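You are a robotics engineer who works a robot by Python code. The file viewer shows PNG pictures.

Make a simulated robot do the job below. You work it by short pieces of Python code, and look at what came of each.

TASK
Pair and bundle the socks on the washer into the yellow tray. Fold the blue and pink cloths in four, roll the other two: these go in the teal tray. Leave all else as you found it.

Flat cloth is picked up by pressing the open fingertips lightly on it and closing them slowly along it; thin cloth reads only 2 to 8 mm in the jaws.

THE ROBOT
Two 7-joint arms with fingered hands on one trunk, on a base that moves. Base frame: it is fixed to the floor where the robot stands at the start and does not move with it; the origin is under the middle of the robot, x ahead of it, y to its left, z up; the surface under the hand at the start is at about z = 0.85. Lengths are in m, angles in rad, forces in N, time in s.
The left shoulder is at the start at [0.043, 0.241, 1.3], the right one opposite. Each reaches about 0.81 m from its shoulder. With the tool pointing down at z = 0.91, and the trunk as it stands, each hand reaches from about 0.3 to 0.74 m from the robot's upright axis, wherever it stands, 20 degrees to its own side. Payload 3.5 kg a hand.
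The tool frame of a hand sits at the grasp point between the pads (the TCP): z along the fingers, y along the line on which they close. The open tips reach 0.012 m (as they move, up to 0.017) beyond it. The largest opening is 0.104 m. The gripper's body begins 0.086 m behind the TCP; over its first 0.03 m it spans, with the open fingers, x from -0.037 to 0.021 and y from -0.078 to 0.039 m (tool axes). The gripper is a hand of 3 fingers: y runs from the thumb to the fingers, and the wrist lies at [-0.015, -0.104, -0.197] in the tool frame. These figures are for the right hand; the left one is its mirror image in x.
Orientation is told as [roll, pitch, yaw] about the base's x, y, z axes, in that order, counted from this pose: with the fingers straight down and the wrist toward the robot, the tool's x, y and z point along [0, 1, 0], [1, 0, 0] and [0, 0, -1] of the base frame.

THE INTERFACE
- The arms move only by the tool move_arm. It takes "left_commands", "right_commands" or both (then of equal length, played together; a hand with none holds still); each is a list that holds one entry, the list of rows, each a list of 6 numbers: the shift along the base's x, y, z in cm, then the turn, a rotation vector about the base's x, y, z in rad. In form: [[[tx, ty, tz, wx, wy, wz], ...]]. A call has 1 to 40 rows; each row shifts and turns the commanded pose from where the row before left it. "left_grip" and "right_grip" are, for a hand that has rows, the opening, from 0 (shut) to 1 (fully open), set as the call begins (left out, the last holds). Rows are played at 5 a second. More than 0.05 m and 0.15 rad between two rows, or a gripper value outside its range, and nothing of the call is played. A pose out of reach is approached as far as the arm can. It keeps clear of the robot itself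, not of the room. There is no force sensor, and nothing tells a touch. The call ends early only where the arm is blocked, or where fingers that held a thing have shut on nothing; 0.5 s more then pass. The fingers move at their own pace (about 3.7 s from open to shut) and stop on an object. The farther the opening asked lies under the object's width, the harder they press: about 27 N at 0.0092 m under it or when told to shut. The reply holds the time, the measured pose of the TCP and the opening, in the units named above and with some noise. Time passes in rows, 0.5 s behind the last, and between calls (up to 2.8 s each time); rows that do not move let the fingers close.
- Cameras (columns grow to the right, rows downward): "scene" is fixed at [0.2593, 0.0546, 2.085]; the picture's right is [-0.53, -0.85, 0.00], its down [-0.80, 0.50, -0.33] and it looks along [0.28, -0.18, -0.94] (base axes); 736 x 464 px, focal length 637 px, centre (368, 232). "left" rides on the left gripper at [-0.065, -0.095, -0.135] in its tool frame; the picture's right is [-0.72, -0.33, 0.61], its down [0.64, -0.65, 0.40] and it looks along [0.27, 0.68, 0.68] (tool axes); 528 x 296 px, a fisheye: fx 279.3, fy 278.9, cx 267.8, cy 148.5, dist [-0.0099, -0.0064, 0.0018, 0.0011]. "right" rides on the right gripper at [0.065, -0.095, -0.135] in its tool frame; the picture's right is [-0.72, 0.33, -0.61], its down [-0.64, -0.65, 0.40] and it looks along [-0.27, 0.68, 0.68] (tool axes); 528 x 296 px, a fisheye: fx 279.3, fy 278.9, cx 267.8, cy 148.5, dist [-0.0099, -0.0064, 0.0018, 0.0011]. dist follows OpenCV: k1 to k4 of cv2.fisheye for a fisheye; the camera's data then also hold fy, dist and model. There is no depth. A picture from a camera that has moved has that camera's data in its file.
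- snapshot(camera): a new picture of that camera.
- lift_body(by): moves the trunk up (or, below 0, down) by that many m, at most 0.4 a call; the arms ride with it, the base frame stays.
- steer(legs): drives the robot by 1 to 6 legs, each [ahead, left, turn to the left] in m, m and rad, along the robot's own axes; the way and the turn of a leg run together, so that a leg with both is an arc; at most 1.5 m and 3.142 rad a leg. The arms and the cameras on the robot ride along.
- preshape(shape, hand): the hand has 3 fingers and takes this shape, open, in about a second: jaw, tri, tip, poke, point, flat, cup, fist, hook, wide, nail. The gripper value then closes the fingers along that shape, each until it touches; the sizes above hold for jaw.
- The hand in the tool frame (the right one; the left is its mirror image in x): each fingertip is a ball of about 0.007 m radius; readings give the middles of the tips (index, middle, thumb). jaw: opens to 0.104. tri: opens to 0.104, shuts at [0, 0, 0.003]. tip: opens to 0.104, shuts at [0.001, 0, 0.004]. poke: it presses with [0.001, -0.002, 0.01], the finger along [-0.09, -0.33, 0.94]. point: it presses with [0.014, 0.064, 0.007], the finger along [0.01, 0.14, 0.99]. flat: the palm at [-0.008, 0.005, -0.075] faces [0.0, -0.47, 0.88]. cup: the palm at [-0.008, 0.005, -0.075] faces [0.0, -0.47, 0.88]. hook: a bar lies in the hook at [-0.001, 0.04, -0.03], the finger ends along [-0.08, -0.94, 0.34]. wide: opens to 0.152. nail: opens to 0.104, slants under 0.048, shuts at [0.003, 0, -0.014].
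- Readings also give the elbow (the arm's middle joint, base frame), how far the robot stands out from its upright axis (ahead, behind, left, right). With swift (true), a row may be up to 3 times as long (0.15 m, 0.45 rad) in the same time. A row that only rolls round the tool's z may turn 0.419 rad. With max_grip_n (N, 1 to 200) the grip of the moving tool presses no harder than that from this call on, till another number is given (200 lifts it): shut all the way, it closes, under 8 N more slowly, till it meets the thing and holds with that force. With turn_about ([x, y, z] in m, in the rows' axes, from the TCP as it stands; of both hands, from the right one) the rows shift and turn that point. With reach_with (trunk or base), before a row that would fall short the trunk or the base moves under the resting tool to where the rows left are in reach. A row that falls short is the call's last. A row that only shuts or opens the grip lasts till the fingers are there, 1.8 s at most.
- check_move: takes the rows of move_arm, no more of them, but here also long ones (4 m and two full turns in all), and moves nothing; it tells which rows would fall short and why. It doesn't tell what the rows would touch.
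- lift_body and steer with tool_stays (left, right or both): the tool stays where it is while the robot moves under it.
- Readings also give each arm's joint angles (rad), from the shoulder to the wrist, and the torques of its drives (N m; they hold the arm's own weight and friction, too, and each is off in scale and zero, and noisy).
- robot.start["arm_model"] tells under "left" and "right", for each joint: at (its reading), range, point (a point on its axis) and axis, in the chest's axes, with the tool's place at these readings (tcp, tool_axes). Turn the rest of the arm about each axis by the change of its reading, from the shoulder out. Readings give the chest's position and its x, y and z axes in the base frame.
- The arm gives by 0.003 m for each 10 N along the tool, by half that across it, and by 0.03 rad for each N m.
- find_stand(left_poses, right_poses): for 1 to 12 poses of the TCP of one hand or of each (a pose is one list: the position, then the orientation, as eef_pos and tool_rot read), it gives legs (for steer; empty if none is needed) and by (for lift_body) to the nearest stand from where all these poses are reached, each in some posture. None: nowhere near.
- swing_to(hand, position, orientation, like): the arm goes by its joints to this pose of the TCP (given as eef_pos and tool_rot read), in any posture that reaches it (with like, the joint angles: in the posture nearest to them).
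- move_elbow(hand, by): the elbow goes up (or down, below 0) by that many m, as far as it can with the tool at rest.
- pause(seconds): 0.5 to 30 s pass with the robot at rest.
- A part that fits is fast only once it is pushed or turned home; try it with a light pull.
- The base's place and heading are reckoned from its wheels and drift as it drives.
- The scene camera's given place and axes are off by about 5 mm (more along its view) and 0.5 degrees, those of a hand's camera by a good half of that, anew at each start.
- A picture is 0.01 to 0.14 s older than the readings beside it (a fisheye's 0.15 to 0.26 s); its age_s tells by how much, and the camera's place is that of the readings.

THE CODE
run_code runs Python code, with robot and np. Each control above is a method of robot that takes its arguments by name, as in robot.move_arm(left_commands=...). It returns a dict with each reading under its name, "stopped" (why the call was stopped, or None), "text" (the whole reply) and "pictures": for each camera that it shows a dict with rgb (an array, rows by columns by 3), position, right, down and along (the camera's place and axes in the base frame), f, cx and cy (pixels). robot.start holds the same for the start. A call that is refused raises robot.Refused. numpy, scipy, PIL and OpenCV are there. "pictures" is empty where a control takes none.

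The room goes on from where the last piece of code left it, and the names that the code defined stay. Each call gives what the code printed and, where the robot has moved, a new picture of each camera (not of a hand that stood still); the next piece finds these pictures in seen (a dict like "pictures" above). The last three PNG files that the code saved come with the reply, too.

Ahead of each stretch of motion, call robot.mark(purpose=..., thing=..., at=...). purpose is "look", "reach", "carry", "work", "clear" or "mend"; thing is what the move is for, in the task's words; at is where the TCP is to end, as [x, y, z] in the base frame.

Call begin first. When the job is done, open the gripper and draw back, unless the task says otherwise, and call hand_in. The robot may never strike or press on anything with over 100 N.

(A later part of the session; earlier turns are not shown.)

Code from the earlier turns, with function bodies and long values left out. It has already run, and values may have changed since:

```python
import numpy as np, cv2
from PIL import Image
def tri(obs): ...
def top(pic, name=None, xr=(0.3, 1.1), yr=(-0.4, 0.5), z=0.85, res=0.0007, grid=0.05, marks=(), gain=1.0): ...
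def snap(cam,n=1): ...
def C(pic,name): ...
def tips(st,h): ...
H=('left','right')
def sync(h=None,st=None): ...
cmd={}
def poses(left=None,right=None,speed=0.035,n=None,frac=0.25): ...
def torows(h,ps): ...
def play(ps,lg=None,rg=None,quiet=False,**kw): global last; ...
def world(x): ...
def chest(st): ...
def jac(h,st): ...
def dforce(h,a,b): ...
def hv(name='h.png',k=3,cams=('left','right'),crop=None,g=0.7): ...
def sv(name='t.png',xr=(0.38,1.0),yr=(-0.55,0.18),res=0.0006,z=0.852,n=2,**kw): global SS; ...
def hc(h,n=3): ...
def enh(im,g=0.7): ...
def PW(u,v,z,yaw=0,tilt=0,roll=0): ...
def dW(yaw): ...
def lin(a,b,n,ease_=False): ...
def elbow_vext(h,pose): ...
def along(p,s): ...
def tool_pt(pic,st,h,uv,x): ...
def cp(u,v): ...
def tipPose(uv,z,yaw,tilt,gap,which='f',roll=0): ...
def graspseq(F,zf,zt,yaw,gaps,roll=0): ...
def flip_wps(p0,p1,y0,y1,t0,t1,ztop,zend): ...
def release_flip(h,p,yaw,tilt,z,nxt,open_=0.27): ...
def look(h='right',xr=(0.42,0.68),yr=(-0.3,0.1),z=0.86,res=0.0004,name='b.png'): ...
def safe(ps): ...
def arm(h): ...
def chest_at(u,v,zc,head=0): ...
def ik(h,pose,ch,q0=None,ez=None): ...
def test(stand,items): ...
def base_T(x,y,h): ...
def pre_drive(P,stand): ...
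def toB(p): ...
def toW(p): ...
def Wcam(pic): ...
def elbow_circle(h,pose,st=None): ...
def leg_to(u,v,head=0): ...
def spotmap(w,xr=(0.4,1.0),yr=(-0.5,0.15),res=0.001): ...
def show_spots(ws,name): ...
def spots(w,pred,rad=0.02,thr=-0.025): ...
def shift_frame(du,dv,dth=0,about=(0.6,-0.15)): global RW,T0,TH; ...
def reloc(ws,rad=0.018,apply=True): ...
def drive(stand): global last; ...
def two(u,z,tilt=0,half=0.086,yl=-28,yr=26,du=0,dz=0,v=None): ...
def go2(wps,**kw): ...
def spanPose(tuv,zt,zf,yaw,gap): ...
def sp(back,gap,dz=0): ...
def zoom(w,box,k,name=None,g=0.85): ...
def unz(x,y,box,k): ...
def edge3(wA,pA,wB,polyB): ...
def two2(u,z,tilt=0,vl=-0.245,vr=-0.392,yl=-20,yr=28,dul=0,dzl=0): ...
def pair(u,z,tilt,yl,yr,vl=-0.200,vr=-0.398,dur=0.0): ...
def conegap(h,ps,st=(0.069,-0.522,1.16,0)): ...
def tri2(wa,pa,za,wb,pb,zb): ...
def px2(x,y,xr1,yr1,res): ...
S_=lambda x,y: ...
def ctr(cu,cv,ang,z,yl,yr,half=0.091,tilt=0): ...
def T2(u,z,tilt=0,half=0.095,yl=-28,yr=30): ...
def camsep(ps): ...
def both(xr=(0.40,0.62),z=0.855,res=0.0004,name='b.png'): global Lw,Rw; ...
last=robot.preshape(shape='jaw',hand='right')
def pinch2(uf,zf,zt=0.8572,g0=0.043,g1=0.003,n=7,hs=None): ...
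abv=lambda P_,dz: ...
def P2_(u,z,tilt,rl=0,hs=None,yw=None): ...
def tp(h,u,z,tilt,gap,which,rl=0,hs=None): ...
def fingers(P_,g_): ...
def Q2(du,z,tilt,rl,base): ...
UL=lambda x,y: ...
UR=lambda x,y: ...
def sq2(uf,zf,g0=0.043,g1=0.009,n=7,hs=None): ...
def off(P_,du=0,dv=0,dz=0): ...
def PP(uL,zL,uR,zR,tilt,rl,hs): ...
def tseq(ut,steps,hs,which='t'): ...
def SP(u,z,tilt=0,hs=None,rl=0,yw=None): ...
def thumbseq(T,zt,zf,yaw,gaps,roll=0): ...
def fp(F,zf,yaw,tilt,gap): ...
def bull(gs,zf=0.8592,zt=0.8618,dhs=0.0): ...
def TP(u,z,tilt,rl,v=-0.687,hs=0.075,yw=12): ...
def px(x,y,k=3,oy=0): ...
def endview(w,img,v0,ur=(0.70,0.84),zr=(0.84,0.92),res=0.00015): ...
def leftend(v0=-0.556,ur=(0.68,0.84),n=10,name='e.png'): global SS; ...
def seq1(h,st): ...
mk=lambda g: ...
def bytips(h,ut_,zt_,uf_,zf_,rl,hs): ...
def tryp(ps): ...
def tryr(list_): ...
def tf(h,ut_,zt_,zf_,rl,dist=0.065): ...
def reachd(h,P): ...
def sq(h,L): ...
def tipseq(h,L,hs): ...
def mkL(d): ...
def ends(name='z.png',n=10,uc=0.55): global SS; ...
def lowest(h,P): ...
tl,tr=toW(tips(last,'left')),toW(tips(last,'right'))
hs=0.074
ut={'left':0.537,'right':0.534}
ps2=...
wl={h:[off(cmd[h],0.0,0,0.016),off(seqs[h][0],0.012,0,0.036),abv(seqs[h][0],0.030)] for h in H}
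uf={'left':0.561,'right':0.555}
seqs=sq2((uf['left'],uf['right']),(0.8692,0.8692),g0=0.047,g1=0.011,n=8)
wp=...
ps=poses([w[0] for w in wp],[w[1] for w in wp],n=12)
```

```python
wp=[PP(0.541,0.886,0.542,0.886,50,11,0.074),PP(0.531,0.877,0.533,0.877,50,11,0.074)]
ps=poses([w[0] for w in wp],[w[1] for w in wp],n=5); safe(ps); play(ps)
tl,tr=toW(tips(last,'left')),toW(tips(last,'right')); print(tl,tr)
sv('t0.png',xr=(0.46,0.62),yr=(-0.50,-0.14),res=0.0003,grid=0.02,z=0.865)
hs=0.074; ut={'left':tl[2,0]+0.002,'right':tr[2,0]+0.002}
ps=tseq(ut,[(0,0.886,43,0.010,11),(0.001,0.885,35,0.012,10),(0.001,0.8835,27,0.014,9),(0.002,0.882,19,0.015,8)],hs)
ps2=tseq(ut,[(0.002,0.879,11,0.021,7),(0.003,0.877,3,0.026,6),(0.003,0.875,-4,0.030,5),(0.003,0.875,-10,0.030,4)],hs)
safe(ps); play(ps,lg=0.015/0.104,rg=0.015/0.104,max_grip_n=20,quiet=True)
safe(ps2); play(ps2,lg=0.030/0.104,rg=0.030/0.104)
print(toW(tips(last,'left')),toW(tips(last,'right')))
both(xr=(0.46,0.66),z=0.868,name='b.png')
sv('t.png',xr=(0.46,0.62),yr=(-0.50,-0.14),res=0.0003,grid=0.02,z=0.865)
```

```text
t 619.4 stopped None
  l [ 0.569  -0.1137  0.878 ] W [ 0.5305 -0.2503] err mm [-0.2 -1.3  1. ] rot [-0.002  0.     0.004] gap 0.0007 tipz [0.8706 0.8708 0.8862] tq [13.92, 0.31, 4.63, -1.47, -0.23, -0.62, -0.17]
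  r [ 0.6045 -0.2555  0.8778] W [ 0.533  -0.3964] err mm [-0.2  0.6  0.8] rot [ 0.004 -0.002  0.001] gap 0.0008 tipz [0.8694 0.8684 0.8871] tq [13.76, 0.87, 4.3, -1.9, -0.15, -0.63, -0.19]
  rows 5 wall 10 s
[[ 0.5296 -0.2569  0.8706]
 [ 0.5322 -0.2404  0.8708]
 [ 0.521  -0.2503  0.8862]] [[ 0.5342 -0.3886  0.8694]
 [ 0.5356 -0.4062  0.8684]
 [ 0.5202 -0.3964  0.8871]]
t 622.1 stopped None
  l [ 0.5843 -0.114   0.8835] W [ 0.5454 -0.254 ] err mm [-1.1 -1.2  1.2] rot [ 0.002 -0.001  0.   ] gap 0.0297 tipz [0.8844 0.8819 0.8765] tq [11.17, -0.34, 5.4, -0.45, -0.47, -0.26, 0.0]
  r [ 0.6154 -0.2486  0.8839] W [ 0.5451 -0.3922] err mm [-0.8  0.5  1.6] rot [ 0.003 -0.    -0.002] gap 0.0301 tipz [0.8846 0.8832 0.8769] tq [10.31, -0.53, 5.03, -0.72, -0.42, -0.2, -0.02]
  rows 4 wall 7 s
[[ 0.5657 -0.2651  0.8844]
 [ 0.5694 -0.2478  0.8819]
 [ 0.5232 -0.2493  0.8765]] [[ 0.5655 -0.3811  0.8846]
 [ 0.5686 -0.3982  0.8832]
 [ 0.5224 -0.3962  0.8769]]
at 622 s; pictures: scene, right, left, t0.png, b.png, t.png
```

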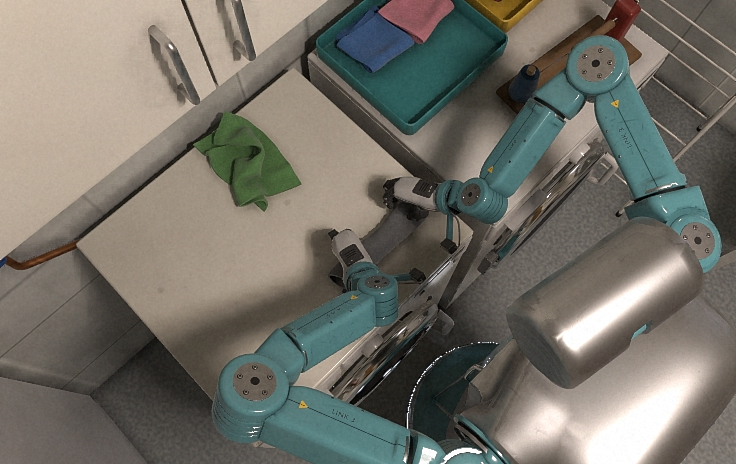

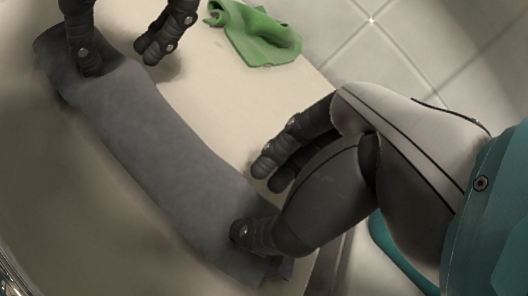

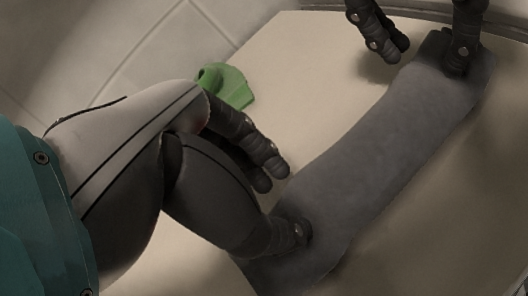

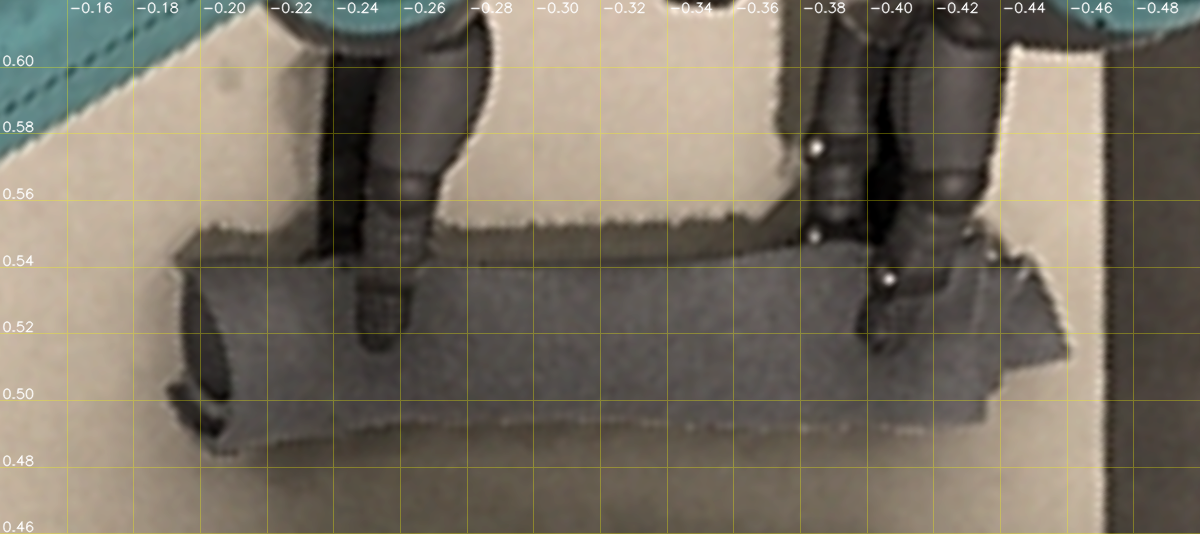

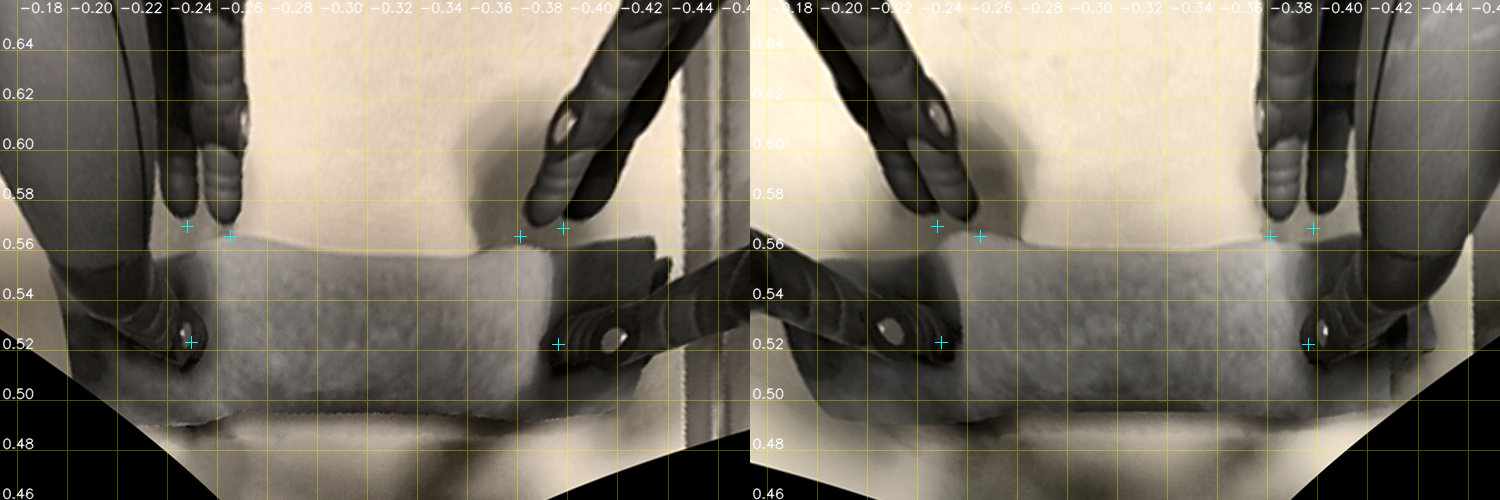

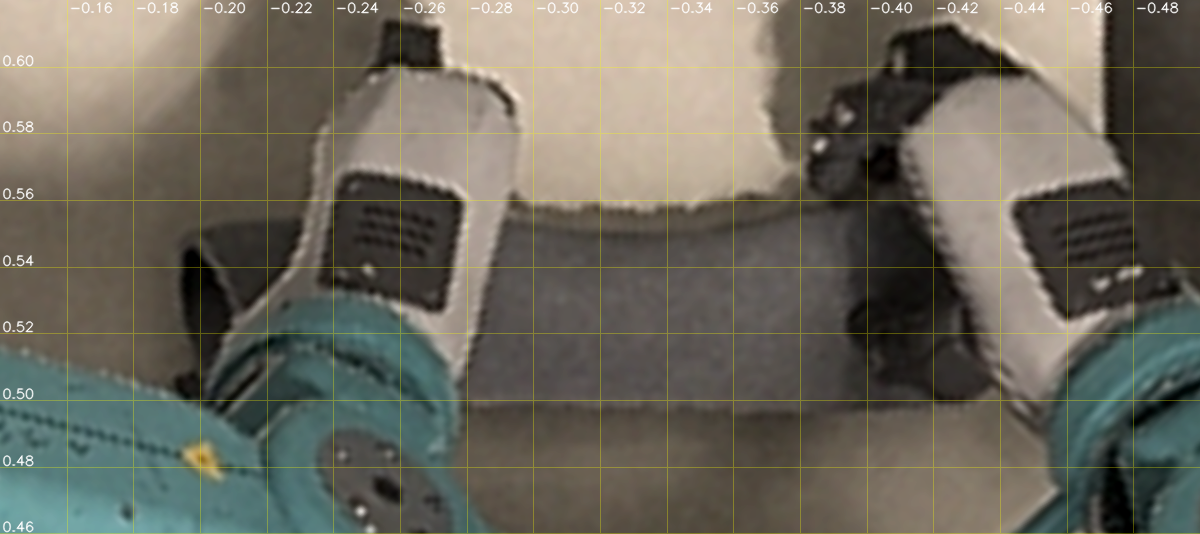

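```python
hs=0.066; G=0.067
def fseq(h,uf_,L,hs): return [tp(h,uf_+d,z,t,g,'f',r,hs=hs) for d,z,t,g,r in L]
uf={'left':0.5635,'right':0.5655}
L=[(0.003,0.891,-5,0.035,4),(0.002,0.897,-1,0.041,4),(0.001,0.899,0,0.047,4),(0,0.899,0,0.053,4),(0,0.898,0,0.059,4),(0,0.896,0,0.064,4),(0,0.892,0,G,4)]
ps={h:fseq(h,uf[h],L,hs) for h in H}
robot.mark(purpose='reach',thing='grey cloth (rolled)',at=[float(x) for x in (ps['left'][-1][0]+ps['right'][-1][0])/2])
safe(ps); play(ps,lg=G/0.104,rg=G/0.104)
print(toW(tips(last,'left')),toW(tips(last,'right')))
both(xr=(0.46,0.66),z=0.868,name='b.png')
sv('t.png',xr=(0.46,0.62),yr=(-0.50,-0.14),res=0.0003,grid=0.02,z=0.865)
```

```text
t 624.0 stopped None
  l [ 0.5614 -0.1141  0.8961] W [ 0.523  -0.2489] err mm [-0.7 -0.8  0.6] rot [-0. -0. -0.] gap 0.0668 tipz [0.8925 0.8913 0.8931] tq [12.2, 0.18, 5.81, -0.32, -0.58, -0.09, 0.07]
  r [ 0.5977 -0.258   0.8966] W [ 0.5258 -0.3973] err mm [-0.2  0.3  1.1] rot [-0.002 -0.001 -0.002] gap 0.0673 tipz [0.8925 0.8918 0.8944] tq [11.21, -0.57, 5.13, -1.1, -0.44, -0.13, 0.01]
  rows 7 wall 7 s
[[ 0.5615 -0.2634  0.8925]
 [ 0.5643 -0.2474  0.8913]
 [ 0.4828 -0.2405  0.8931]] [[ 0.5644 -0.3824  0.8925]
 [ 0.567  -0.3999  0.8918]
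 [ 0.4848 -0.4058  0.8944]]
at 624 s; pictures: scene, right, left, b.png, t.png
```

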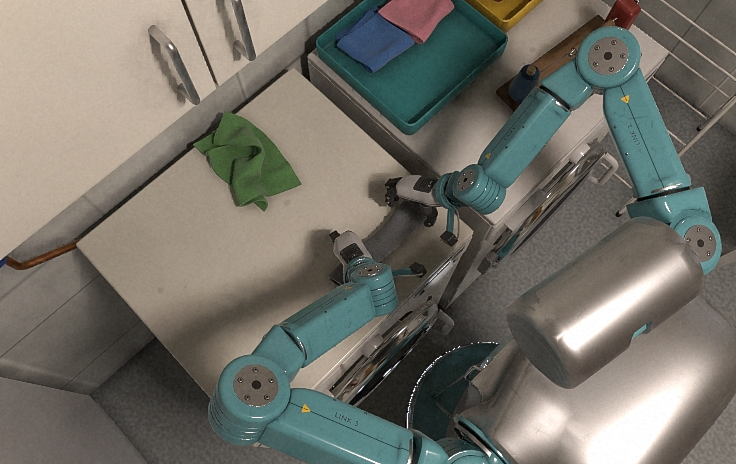

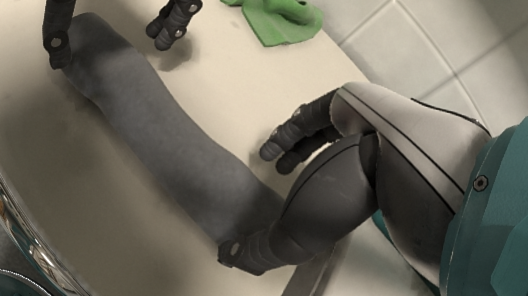

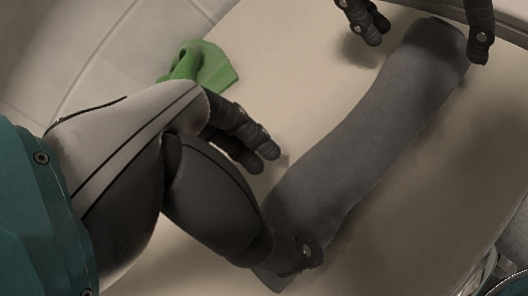

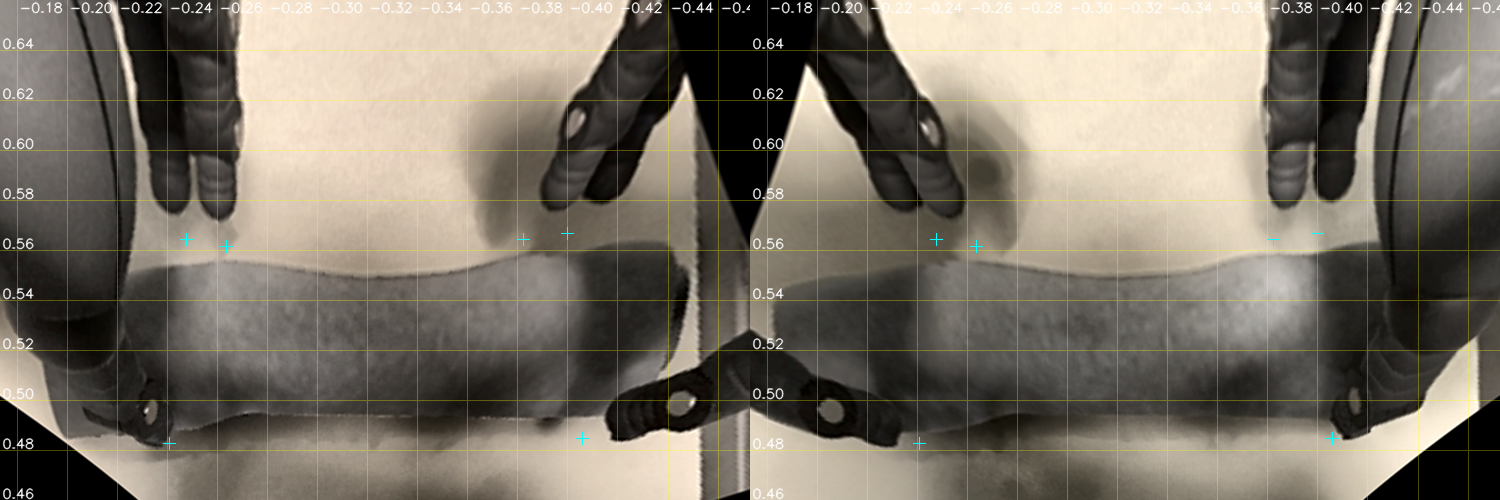

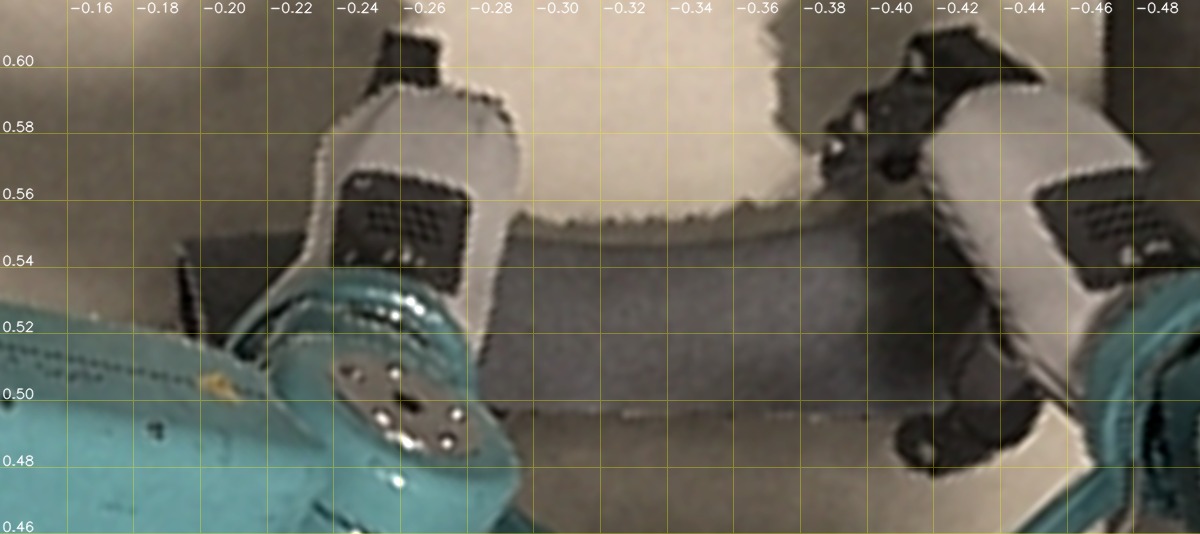

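```python
uf={'left':0.560,'right':0.565}
L=[(0,0.884,0,G,4),(0,0.874,0,G,4),(0,0.867,0,G,4)]
ps={h:fseq(h,uf[h],L,hs) for h in H}; safe(ps); play(ps,quiet=True)
P0=PP(0.521,0.872,0.525,0.872,0,4,0.073)
ps={h:lin(cmd[h],P,9) for h,P in zip(H,P0)}
safe(ps); play(ps,lg=0,rg=0,max_grip_n=8)
print(last['left_fingertips'],last['right_fingertips'])
st=(0.068,-0.676,1.16,0)
Phi=TP(0.765,0.975,0,6,v=-0.680,hs=0.074)
pre=[pre_drive(P,st) for P in Phi]; print([toW(p[0]) for p in pre])
robot.mark(purpose='carry',thing='grey cloth (rolled)',at=[float(x) for x in (Phi[0][0]+Phi[1][0])/2])
w1=PP(0.527,0.895,0.529,0.895,0,5,0.074); w2=PP(0.58,0.955,0.58,0.955,0,6,0.074); w3=PP(0.68,0.975,0.68,0.975,0,6,0.074)
ps=poses([w1[0],w2[0],w3[0],pre[0]],[w1[1],w2[1],w3[1],pre[1]],n=13); safe(ps); play(ps)
print(last['left_fingertips'],last['right_fingertips'],last['right_joint angles'])
Lw=hc('left',2);Rw=hc('right',2)
Image.fromarray(np.vstack([np.array(Image.fromarray(enh(w['rgb'])).resize((1584,888),Image.BICUBIC)) for w in (Lw,Rw)])).save('h.png')
```

```text
t 629.9 stopped None
  l [ 0.5589 -0.1166  0.8727] W [ 0.52   -0.2508] err mm [-0.7 -1.   0.7] rot [-0. -0. -0.] gap 0.0059 tipz [0.8688 0.8677 0.8699] tq [11.49, -0.4, 5.33, -0.54, -0.52, -0.09, 0.03]
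  r [ 0.5965 -0.2566  0.8736] W [ 0.5249 -0.3957] err mm [-0.2  0.3  1.6] rot [-0.002  0.001 -0.002] gap 0.0042 tipz [0.8699 0.8691 0.8699] tq [10.35, 0.34, 4.56, -0.87, -0.41, -0.2, -0.01]
  rows 9 wall 25 s
[[-0.0058, 0.0038, 0.0043], [0.0107, 0.0051, 0.0043], [-0.001, -0.0213, 0.0029]] [[0.0064, 0.0031, 0.0041], [-0.0115, 0.0039, 0.0037], [-0.0012, -0.0215, 0.0037]]
[array([ 0.7656, -0.2568,  0.975 ]), array([ 0.7649, -0.4048,  0.975 ])]
t 633.0 stopped None
  l [ 0.799  -0.0682  0.9758] W [ 0.7649 -0.2581] err mm [-0.4 -1.5  0.8] rot [0.004 0.002 0.004] gap 0.0057 tipz [0.9727 0.9704 0.9731] tq [17.57, 0.79, 4.95, -2.51, -0.39, 0.49, 0.06]
  r [ 0.8312 -0.2108  0.9761] W [ 0.7639 -0.4043] err mm [-1.1  0.2  1.1] rot [ 0.002 -0.003  0.003] gap 0.0041 tipz [0.9727 0.9712 0.9734] tq [15.58, 0.19, 4.52, -3.17, -0.28, 0.39, -0.06]
  rows 13 wall 17 s
[[-0.0061, 0.0051, 0.0037], [0.0107, 0.0051, 0.0043], [-0.0015, -0.0215, 0.0029]] [[0.0064, 0.0031, 0.0041], [-0.0115, 0.0039, 0.0037], [-0.0009, -0.0222, 0.0026]] [1.958, 0.253, -1.984, 1.038, 1.634, -0.782, 0.681]
at 633 s; pictures: scene, right, left, h.png
```

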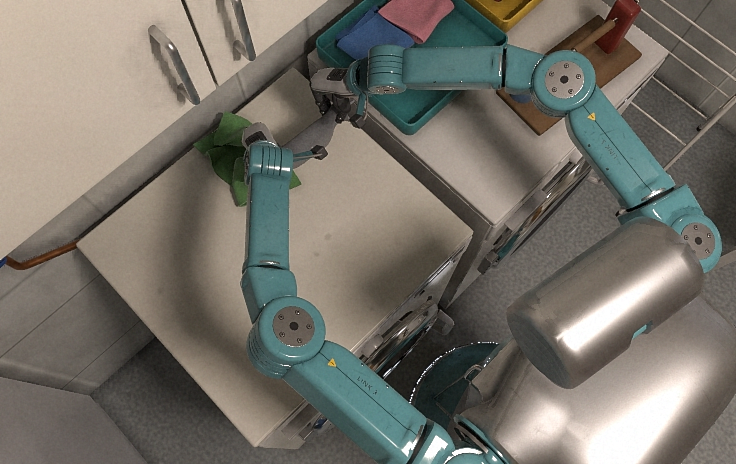

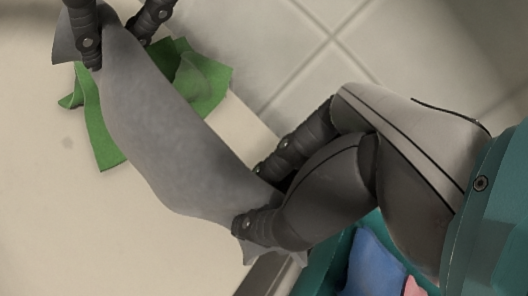

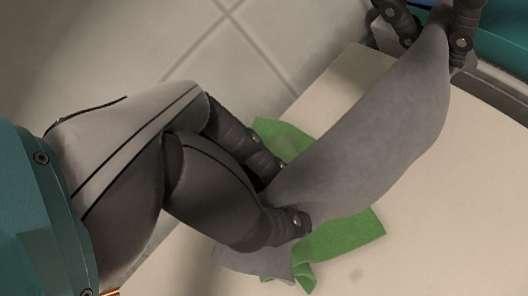

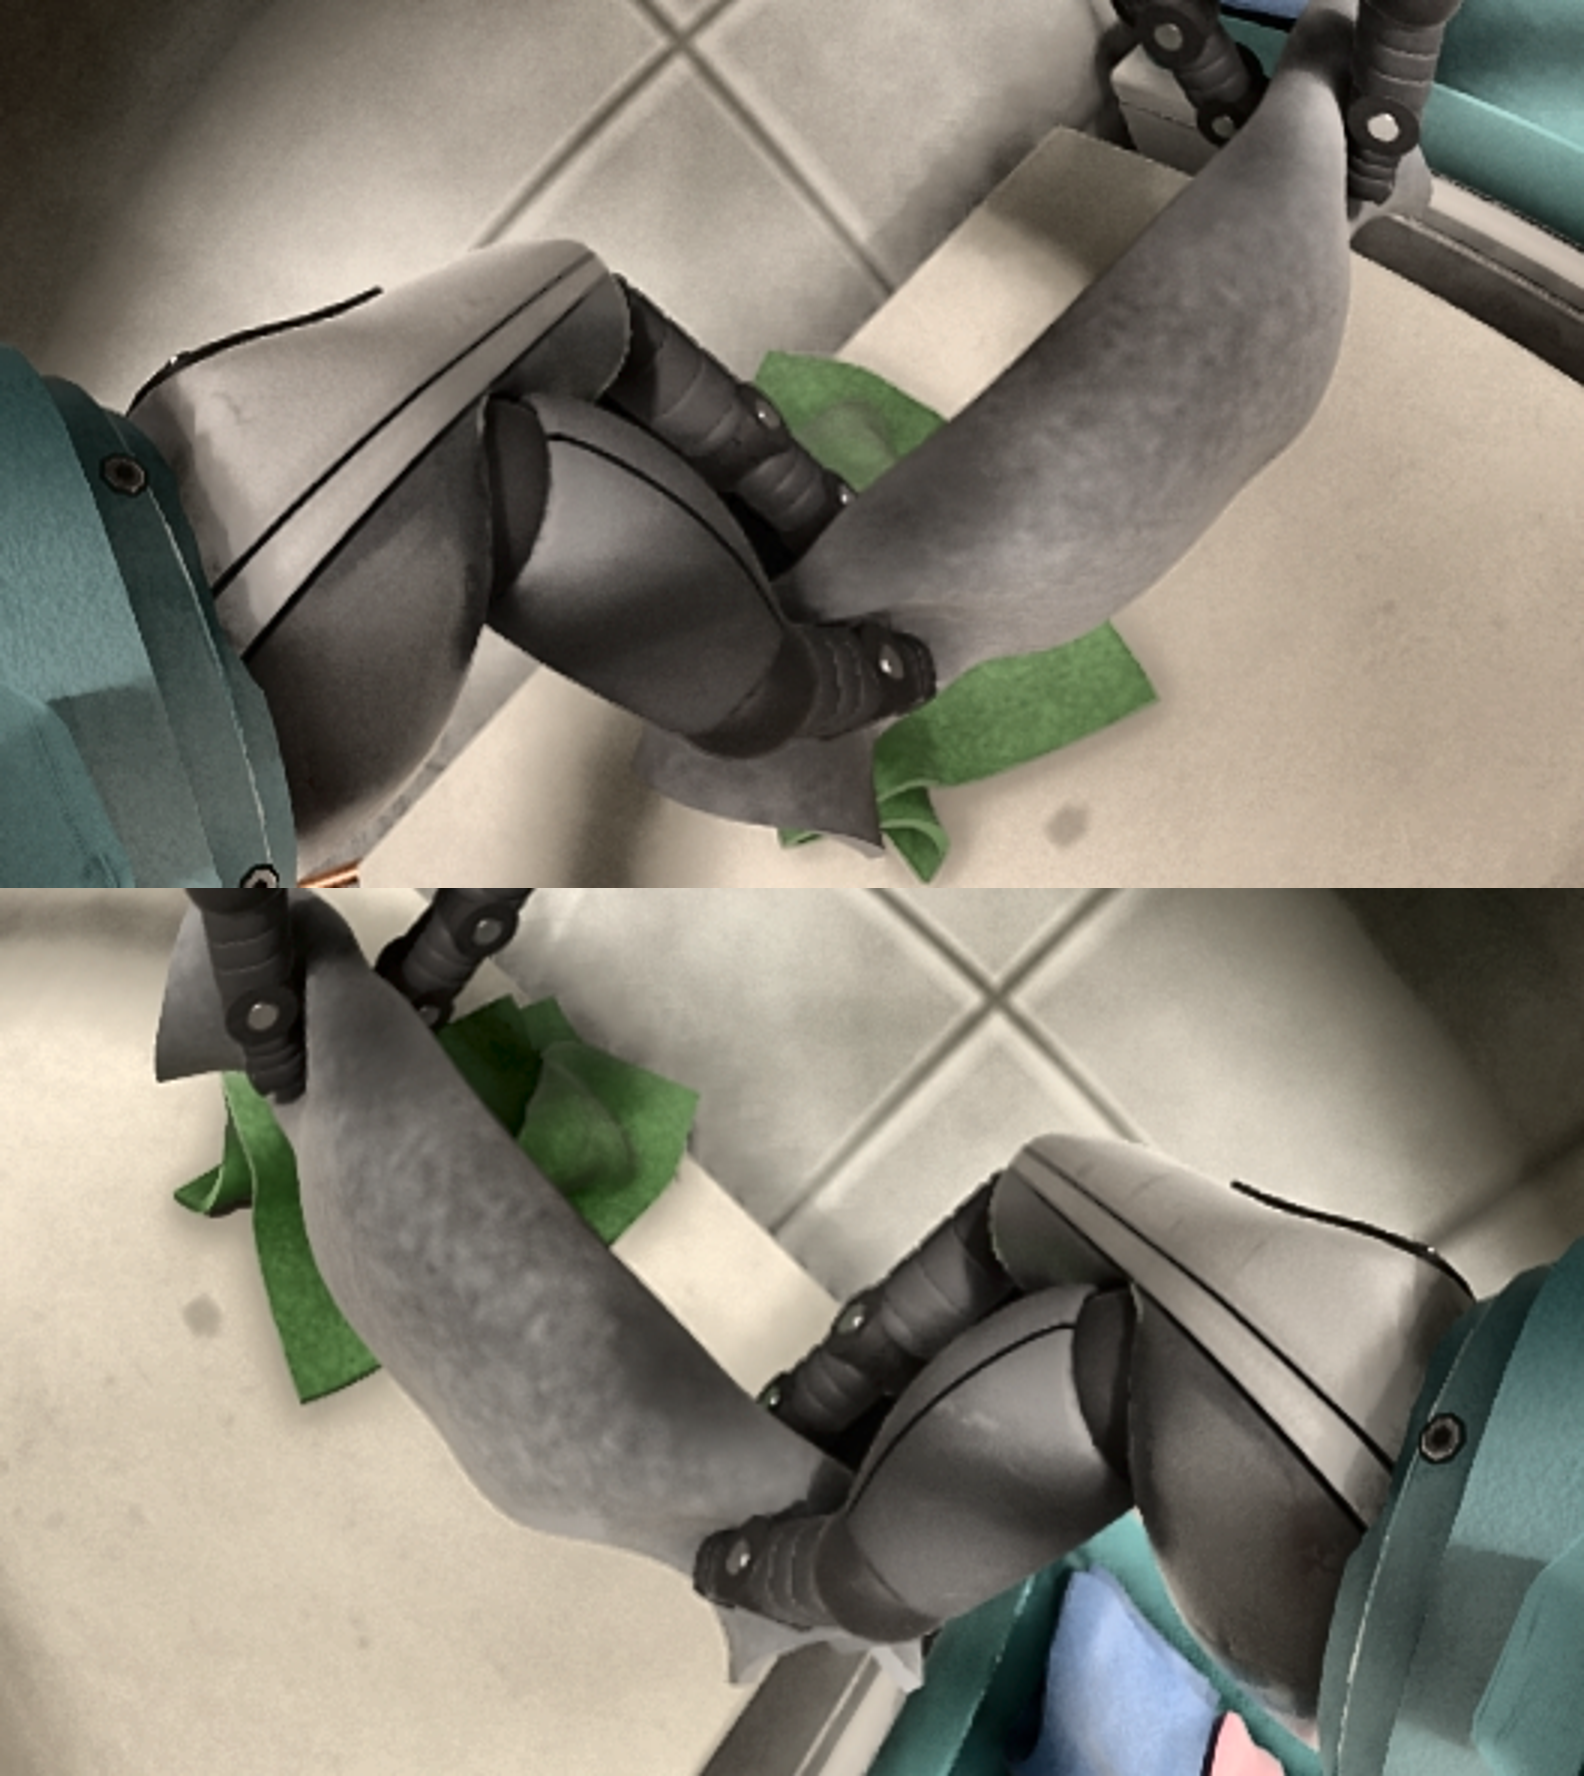

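```python
a=tri([(Lw,*px(884,855)),(Rw,*px(157,1082,3,888))]); print(a)
drive(st)
Lw=hc('left',3);Rw=hc('right',3)
SS=Wcam(C(snap('scene',2),'scene'))
ims=[]
for w in (SS,Lw,Rw):
    e_=dict(w); e_['rgb']=enh(w['rgb']); ims.append(top(e_,None,xr=(0.62,0.98),yr=(-0.89,-0.49),z=0.897,res=0.00065,grid=0.05))
Image.fromarray(np.hstack(ims)).save('b.png')
Image.fromarray(zoom(SS,(300,0,520,140),6)).save('z.png')
```

```text
(array([ 0.7265, -0.2201,  0.9404]), [0.0004, 0.0004])
t 635.8 stopped None
  l [ 0.8795 -0.4114  0.9758] W [ 0.7654 -0.6106] err mm [0. 0. 0.] rot [0. 0. 0.] gap 0.0057 tipz [0.9727 0.9704 0.9731] tq [16.83, 0.68, 5.1, -2.74, -0.33, 0.35, 0.02]
  r [ 0.9131 -0.554   0.9758] W [ 0.7658 -0.7571] err mm [0. 0. 0.] rot [0. 0. 0.] gap 0.0041 tipz [0.9724 0.9709 0.9731] tq [16.09, 0.65, 4.77, -2.83, -0.21, 0.3, -0.04]
base [ 0.0698 -0.6818 -0.    ] 0.35873814203961407 elbows [ 0.4429 -0.3975  1.211 ] [ 0.4444 -0.9729  1.212 ] [[-0.0061, 0.0051, 0.0037], [0.0107, 0.0051, 0.0043], [-0.0015, -0.0215, 0.0029]] [[0.0064, 0.0031, 0.0041], [-0.0115, 0.0039, 0.0037], [-0.0009, -0.0222, 0.0026]]
at 636 s; pictures: scene, right, left, b.png, z.png
```

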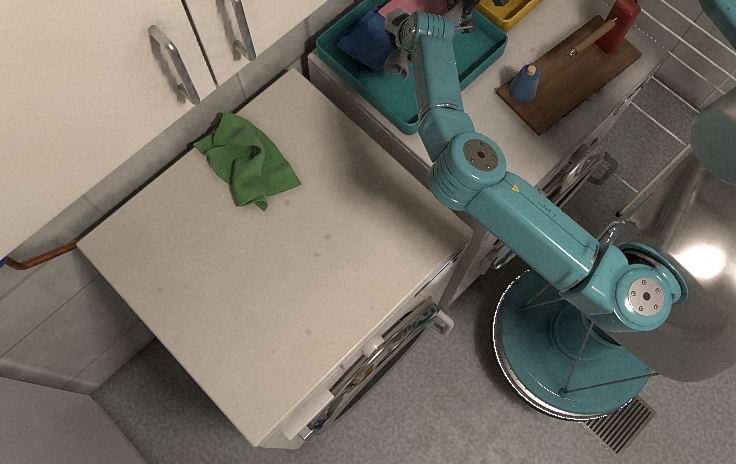

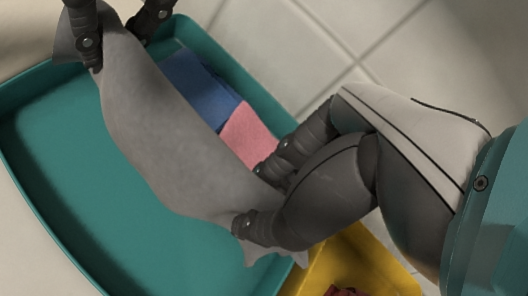

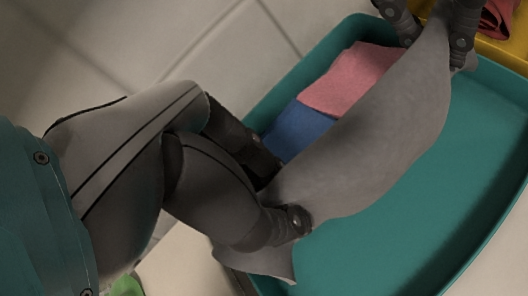

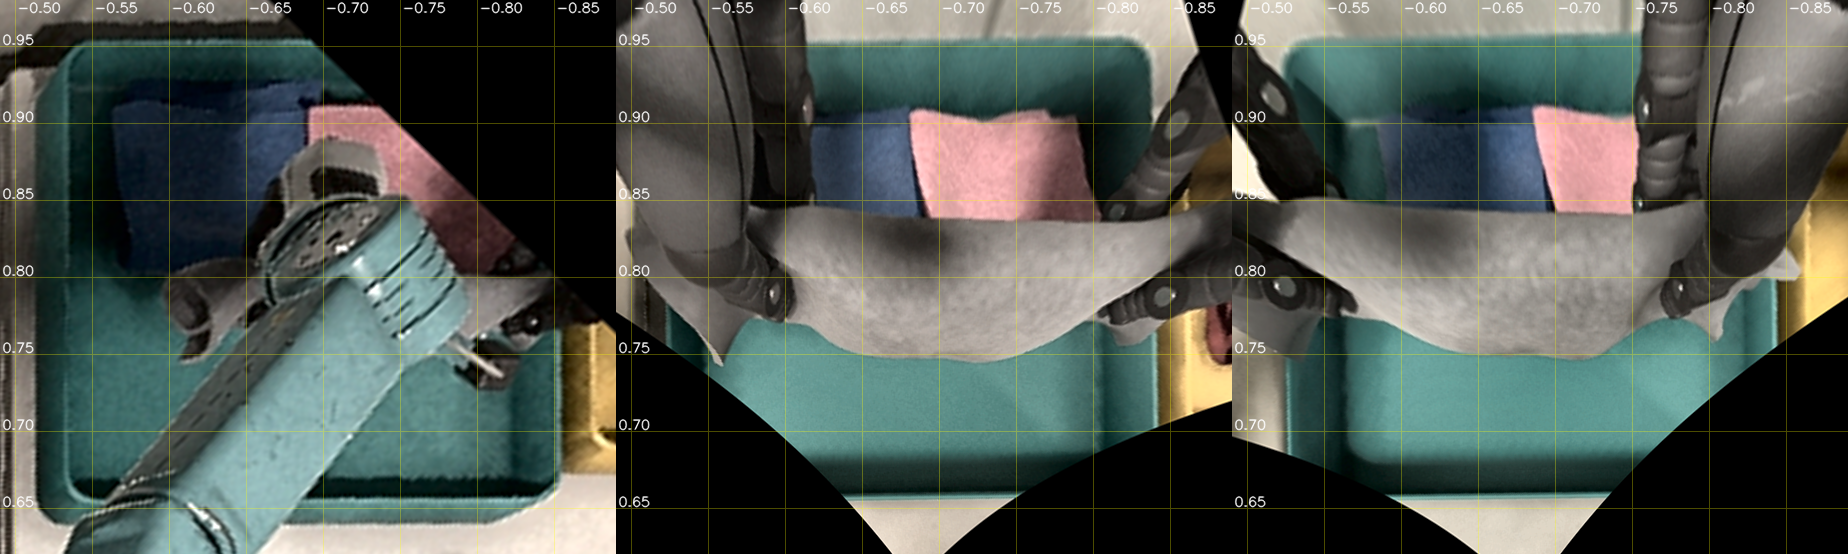

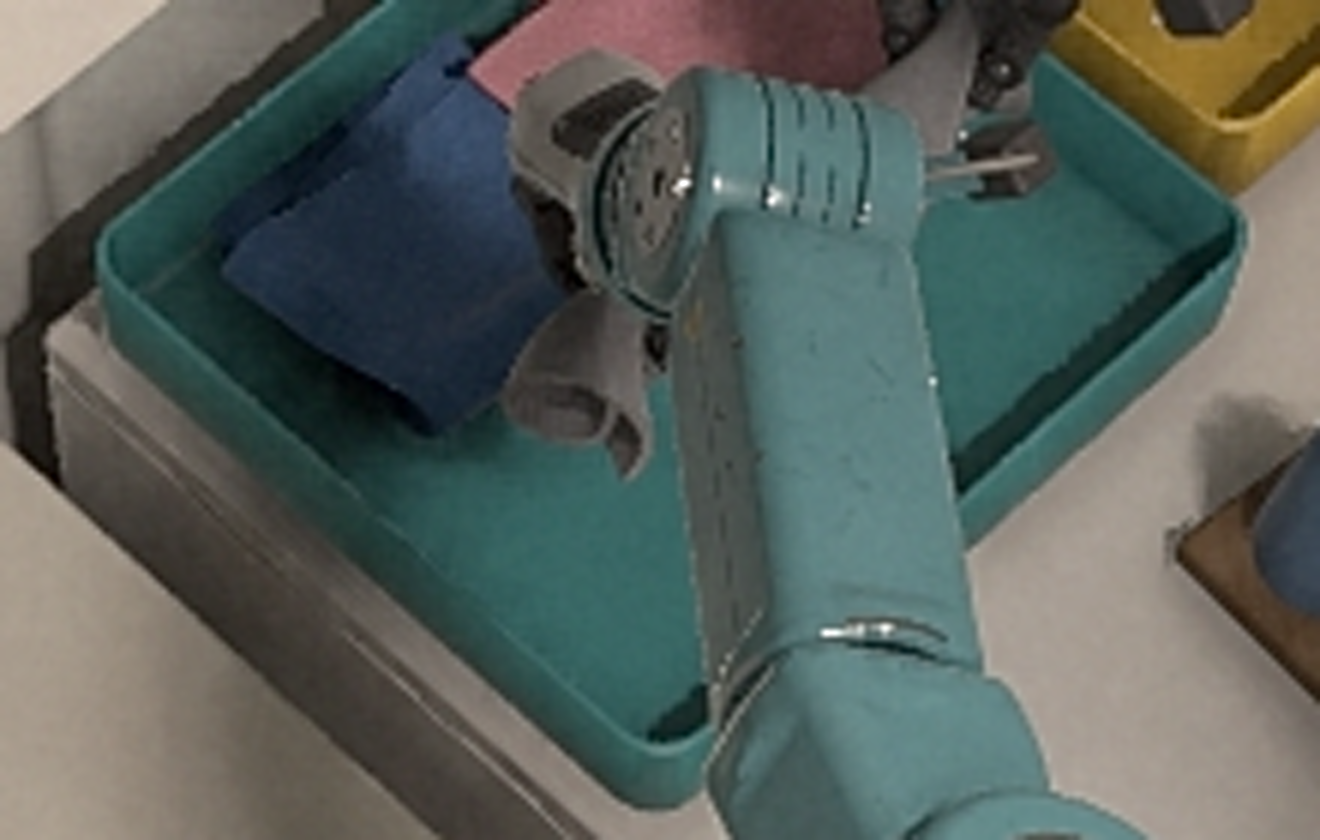

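```python
import inspect
shift_frame(0.004,0.010); sync(); vc=-0.684
```

```text
at 636 s; pictures: none, as the robot has not moved
```

```python
for h in H: print(h, np.round(toW(cmd[h][0]),4), np.round(toW(tips(last,h)),4), reachd(h,cmd[h]))
print(toW(np.r_[last['robot x, y, heading'][:2],0]))
sv('t.png',xr=(0.62,0.98),yr=(-0.90,-0.48),res=0.0005,z=0.87,n=6,grid=0.02)
Lw=hc('left',3); Rw=hc('right',3)
Image.fromarray(np.vstack([cv2.resize(enh(w['rgb']),None,fx=2,fy=2) for w in (Lw,Rw)])).save('h.png')
both(xr=(0.64,0.86),z=0.858)
```

```text
left [ 0.7614 -0.6206  0.9758] [[ 0.7652 -0.6279  0.9727]
 [ 0.7685 -0.6116  0.9704]
 [ 0.74   -0.6181  0.9731]] 0.5344849617237121
right [ 0.7618 -0.7671  0.9758] [[ 0.7634 -0.7598  0.9724]
 [ 0.768  -0.7771  0.9709]
 [ 0.7403 -0.7725  0.9731]] 0.5327860226071003
[ 0.0658 -0.6918 -0.    ]
at 636 s; pictures: t.png, h.png, b.png
```

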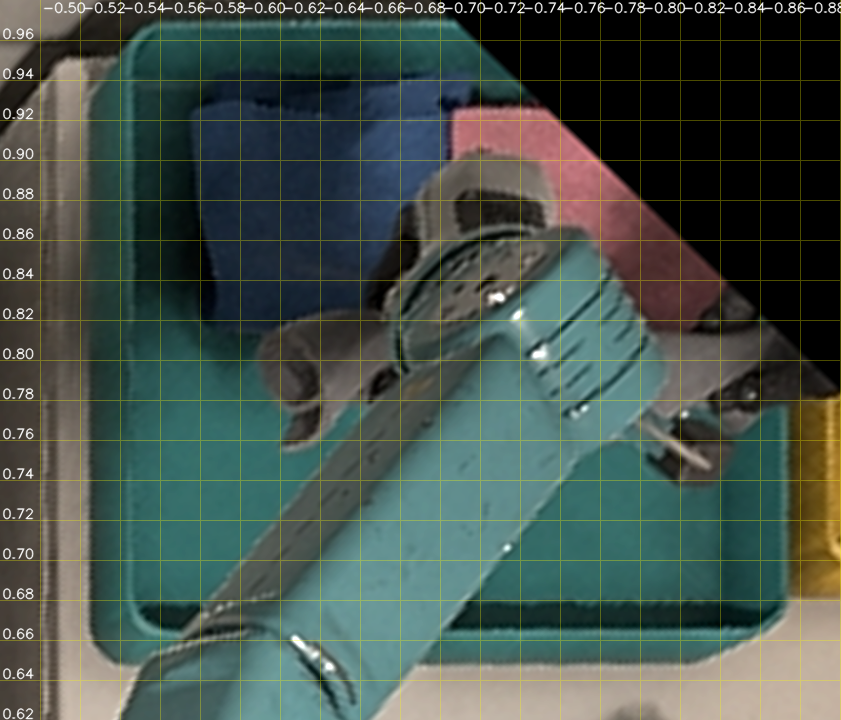

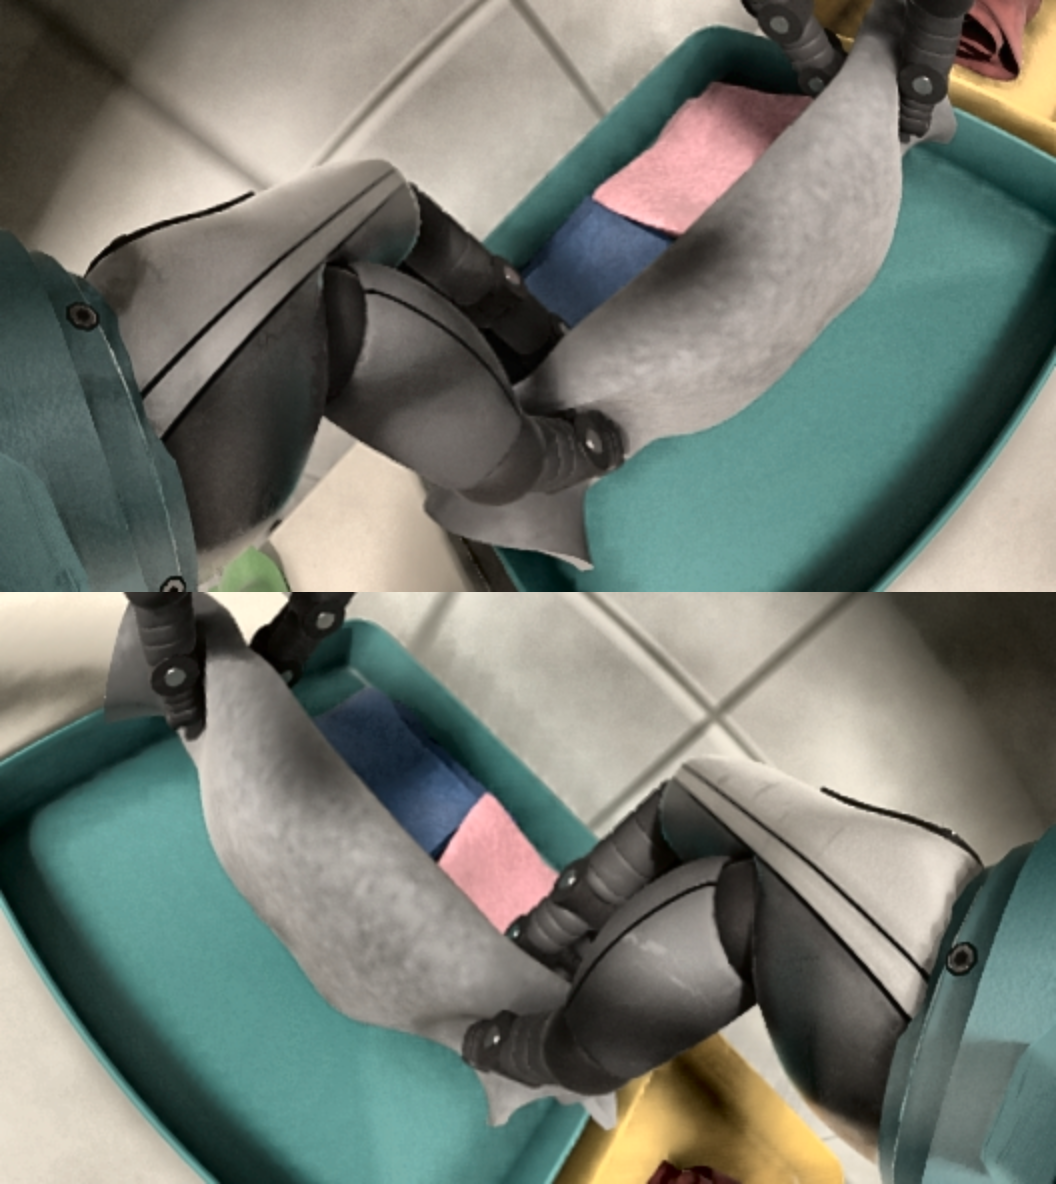

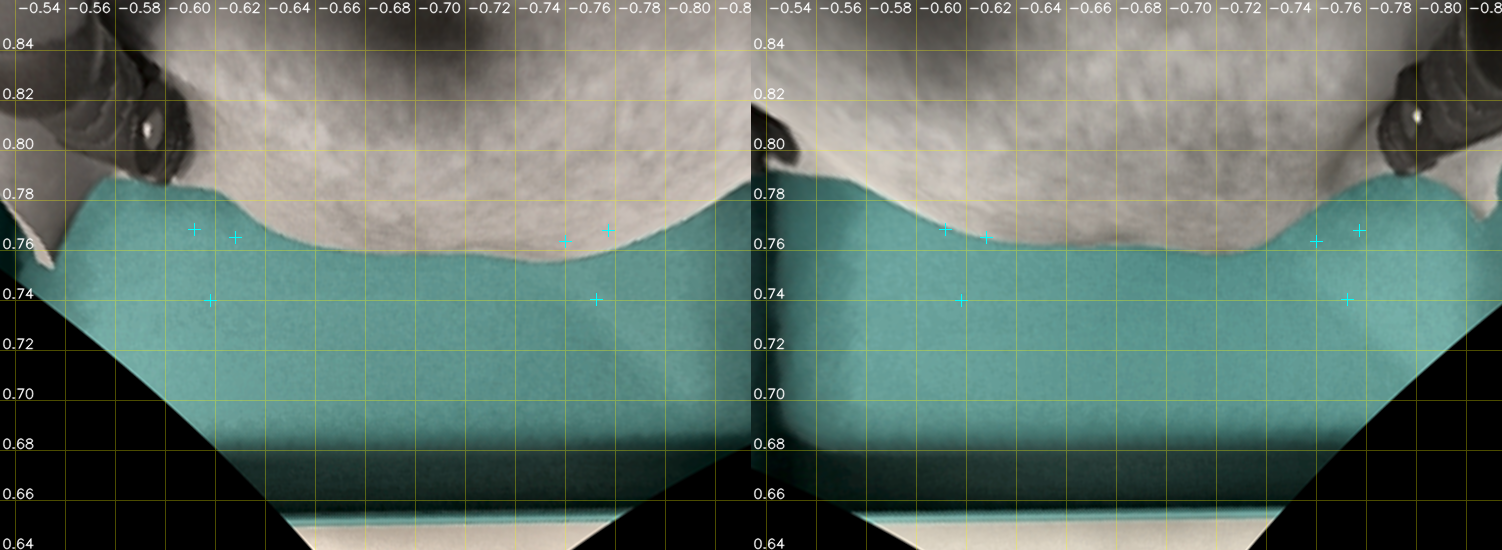

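```python
vc=-0.691
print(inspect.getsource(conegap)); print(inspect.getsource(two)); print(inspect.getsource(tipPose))
W_=[(0.782,0.925,-8),(0.781,0.897,-10),(0.772,0.886,-8),(0.760,0.879,-2)]
for u,z,t in W_:
    L,R=TP(u,z,t,6,v=vc,hs=0.0733)
    print(u,z,t,round(reachd('left',L),3),round(reachd('right',R),3),conegap(R))
```

```text
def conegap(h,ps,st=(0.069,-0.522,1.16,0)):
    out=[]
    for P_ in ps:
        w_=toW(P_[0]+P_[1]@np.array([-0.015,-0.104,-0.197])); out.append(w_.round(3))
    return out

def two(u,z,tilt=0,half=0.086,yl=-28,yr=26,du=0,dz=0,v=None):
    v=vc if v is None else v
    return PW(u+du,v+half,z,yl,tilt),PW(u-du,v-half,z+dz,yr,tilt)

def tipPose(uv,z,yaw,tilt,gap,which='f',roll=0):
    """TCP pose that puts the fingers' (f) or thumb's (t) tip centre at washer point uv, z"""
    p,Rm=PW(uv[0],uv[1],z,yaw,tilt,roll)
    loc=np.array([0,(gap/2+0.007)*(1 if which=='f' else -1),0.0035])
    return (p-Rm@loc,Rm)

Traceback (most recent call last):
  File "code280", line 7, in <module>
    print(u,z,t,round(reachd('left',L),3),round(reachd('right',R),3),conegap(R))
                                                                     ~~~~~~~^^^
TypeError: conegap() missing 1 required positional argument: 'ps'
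at 636 s; pictures: none, as the robot has not moved
```

```python
for u,z,t in W_:
    L,R=TP(u,z,t,6,v=vc,hs=0.0733)
    print(u,z,t,round(reachd('left',L),3),round(reachd('right',R),3),conegap('right',[R]))
print(toW(last['right_elbow']),toW(last['left_elbow']))
```

```text
0.782 0.925 -8 0.531 0.53 [array([ 0.662, -0.826,  1.103])]
0.781 0.897 -10 0.528 0.528 [array([ 0.655, -0.827,  1.07 ])]
0.772 0.886 -8 0.527 0.526 [array([ 0.652, -0.826,  1.064])]
0.76 0.879 -2 0.533 0.532 [array([ 0.659, -0.822,  1.07 ])]
[ 0.4404 -0.9829  1.212 ] [ 0.4389 -0.4075  1.211 ]
at 636 s; pictures: none, as the robot has not moved
```

```python
robot.mark(purpose='carry',thing='grey cloth',at=list(map(float,toB([0.760,vc+0.0733,0.879]))))
wp=[TP(u,z,t,6,v=vc,hs=0.0733) for u,z,t in [(0.778,0.94,-6),(0.783,0.912,-10),(0.781,0.896,-11),(0.772,0.886,-9),(0.759,0.879,-3)]]
ps=safe(poses([w[0] for w in wp],[w[1] for w in wp],n=14))
play(ps)
for h in H: print(np.round(toW(tips(last,h)),4))
both(xr=(0.66,0.86),z=0.862)
leftend(v0=-0.568)
Image.fromarray(np.vstack([cv2.resize(enh(w['rgb']),None,fx=2,fy=2) for w in (Lw,Rw)])).save('h.png')
```

```text
t 639.6 stopped None
  l [ 0.8761 -0.4084  0.8794] W [ 0.7588 -0.6169] err mm [-0.4  0.7  0.4] rot [-0.     0.001  0.002] gap 0.0056 tipz [0.8766 0.8743 0.8757] tq [17.15, 1.08, 4.65, -2.53, -0.39, 0.17, 0.0]
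  r [ 0.9093 -0.5517  0.8799] W [ 0.7587 -0.764 ] err mm [-0.4  0.2  0.9] rot [ 0.001 -0.001 -0.   ] gap 0.0039 tipz [0.8767 0.8752 0.876 ] tq [14.5, 0.66, 3.77, -2.61, -0.18, -0.13, -0.06]
  rows 14 wall 23 s
[[ 0.7626 -0.6243  0.8766]
 [ 0.7662 -0.6081  0.8743]
 [ 0.7389 -0.6136  0.8757]]
[[ 0.7605 -0.7567  0.8767]
 [ 0.765  -0.774   0.8752]
 [ 0.7372 -0.7692  0.876 ]]
at 640 s; pictures: scene, right, left, b.png, e.png, h.png
```

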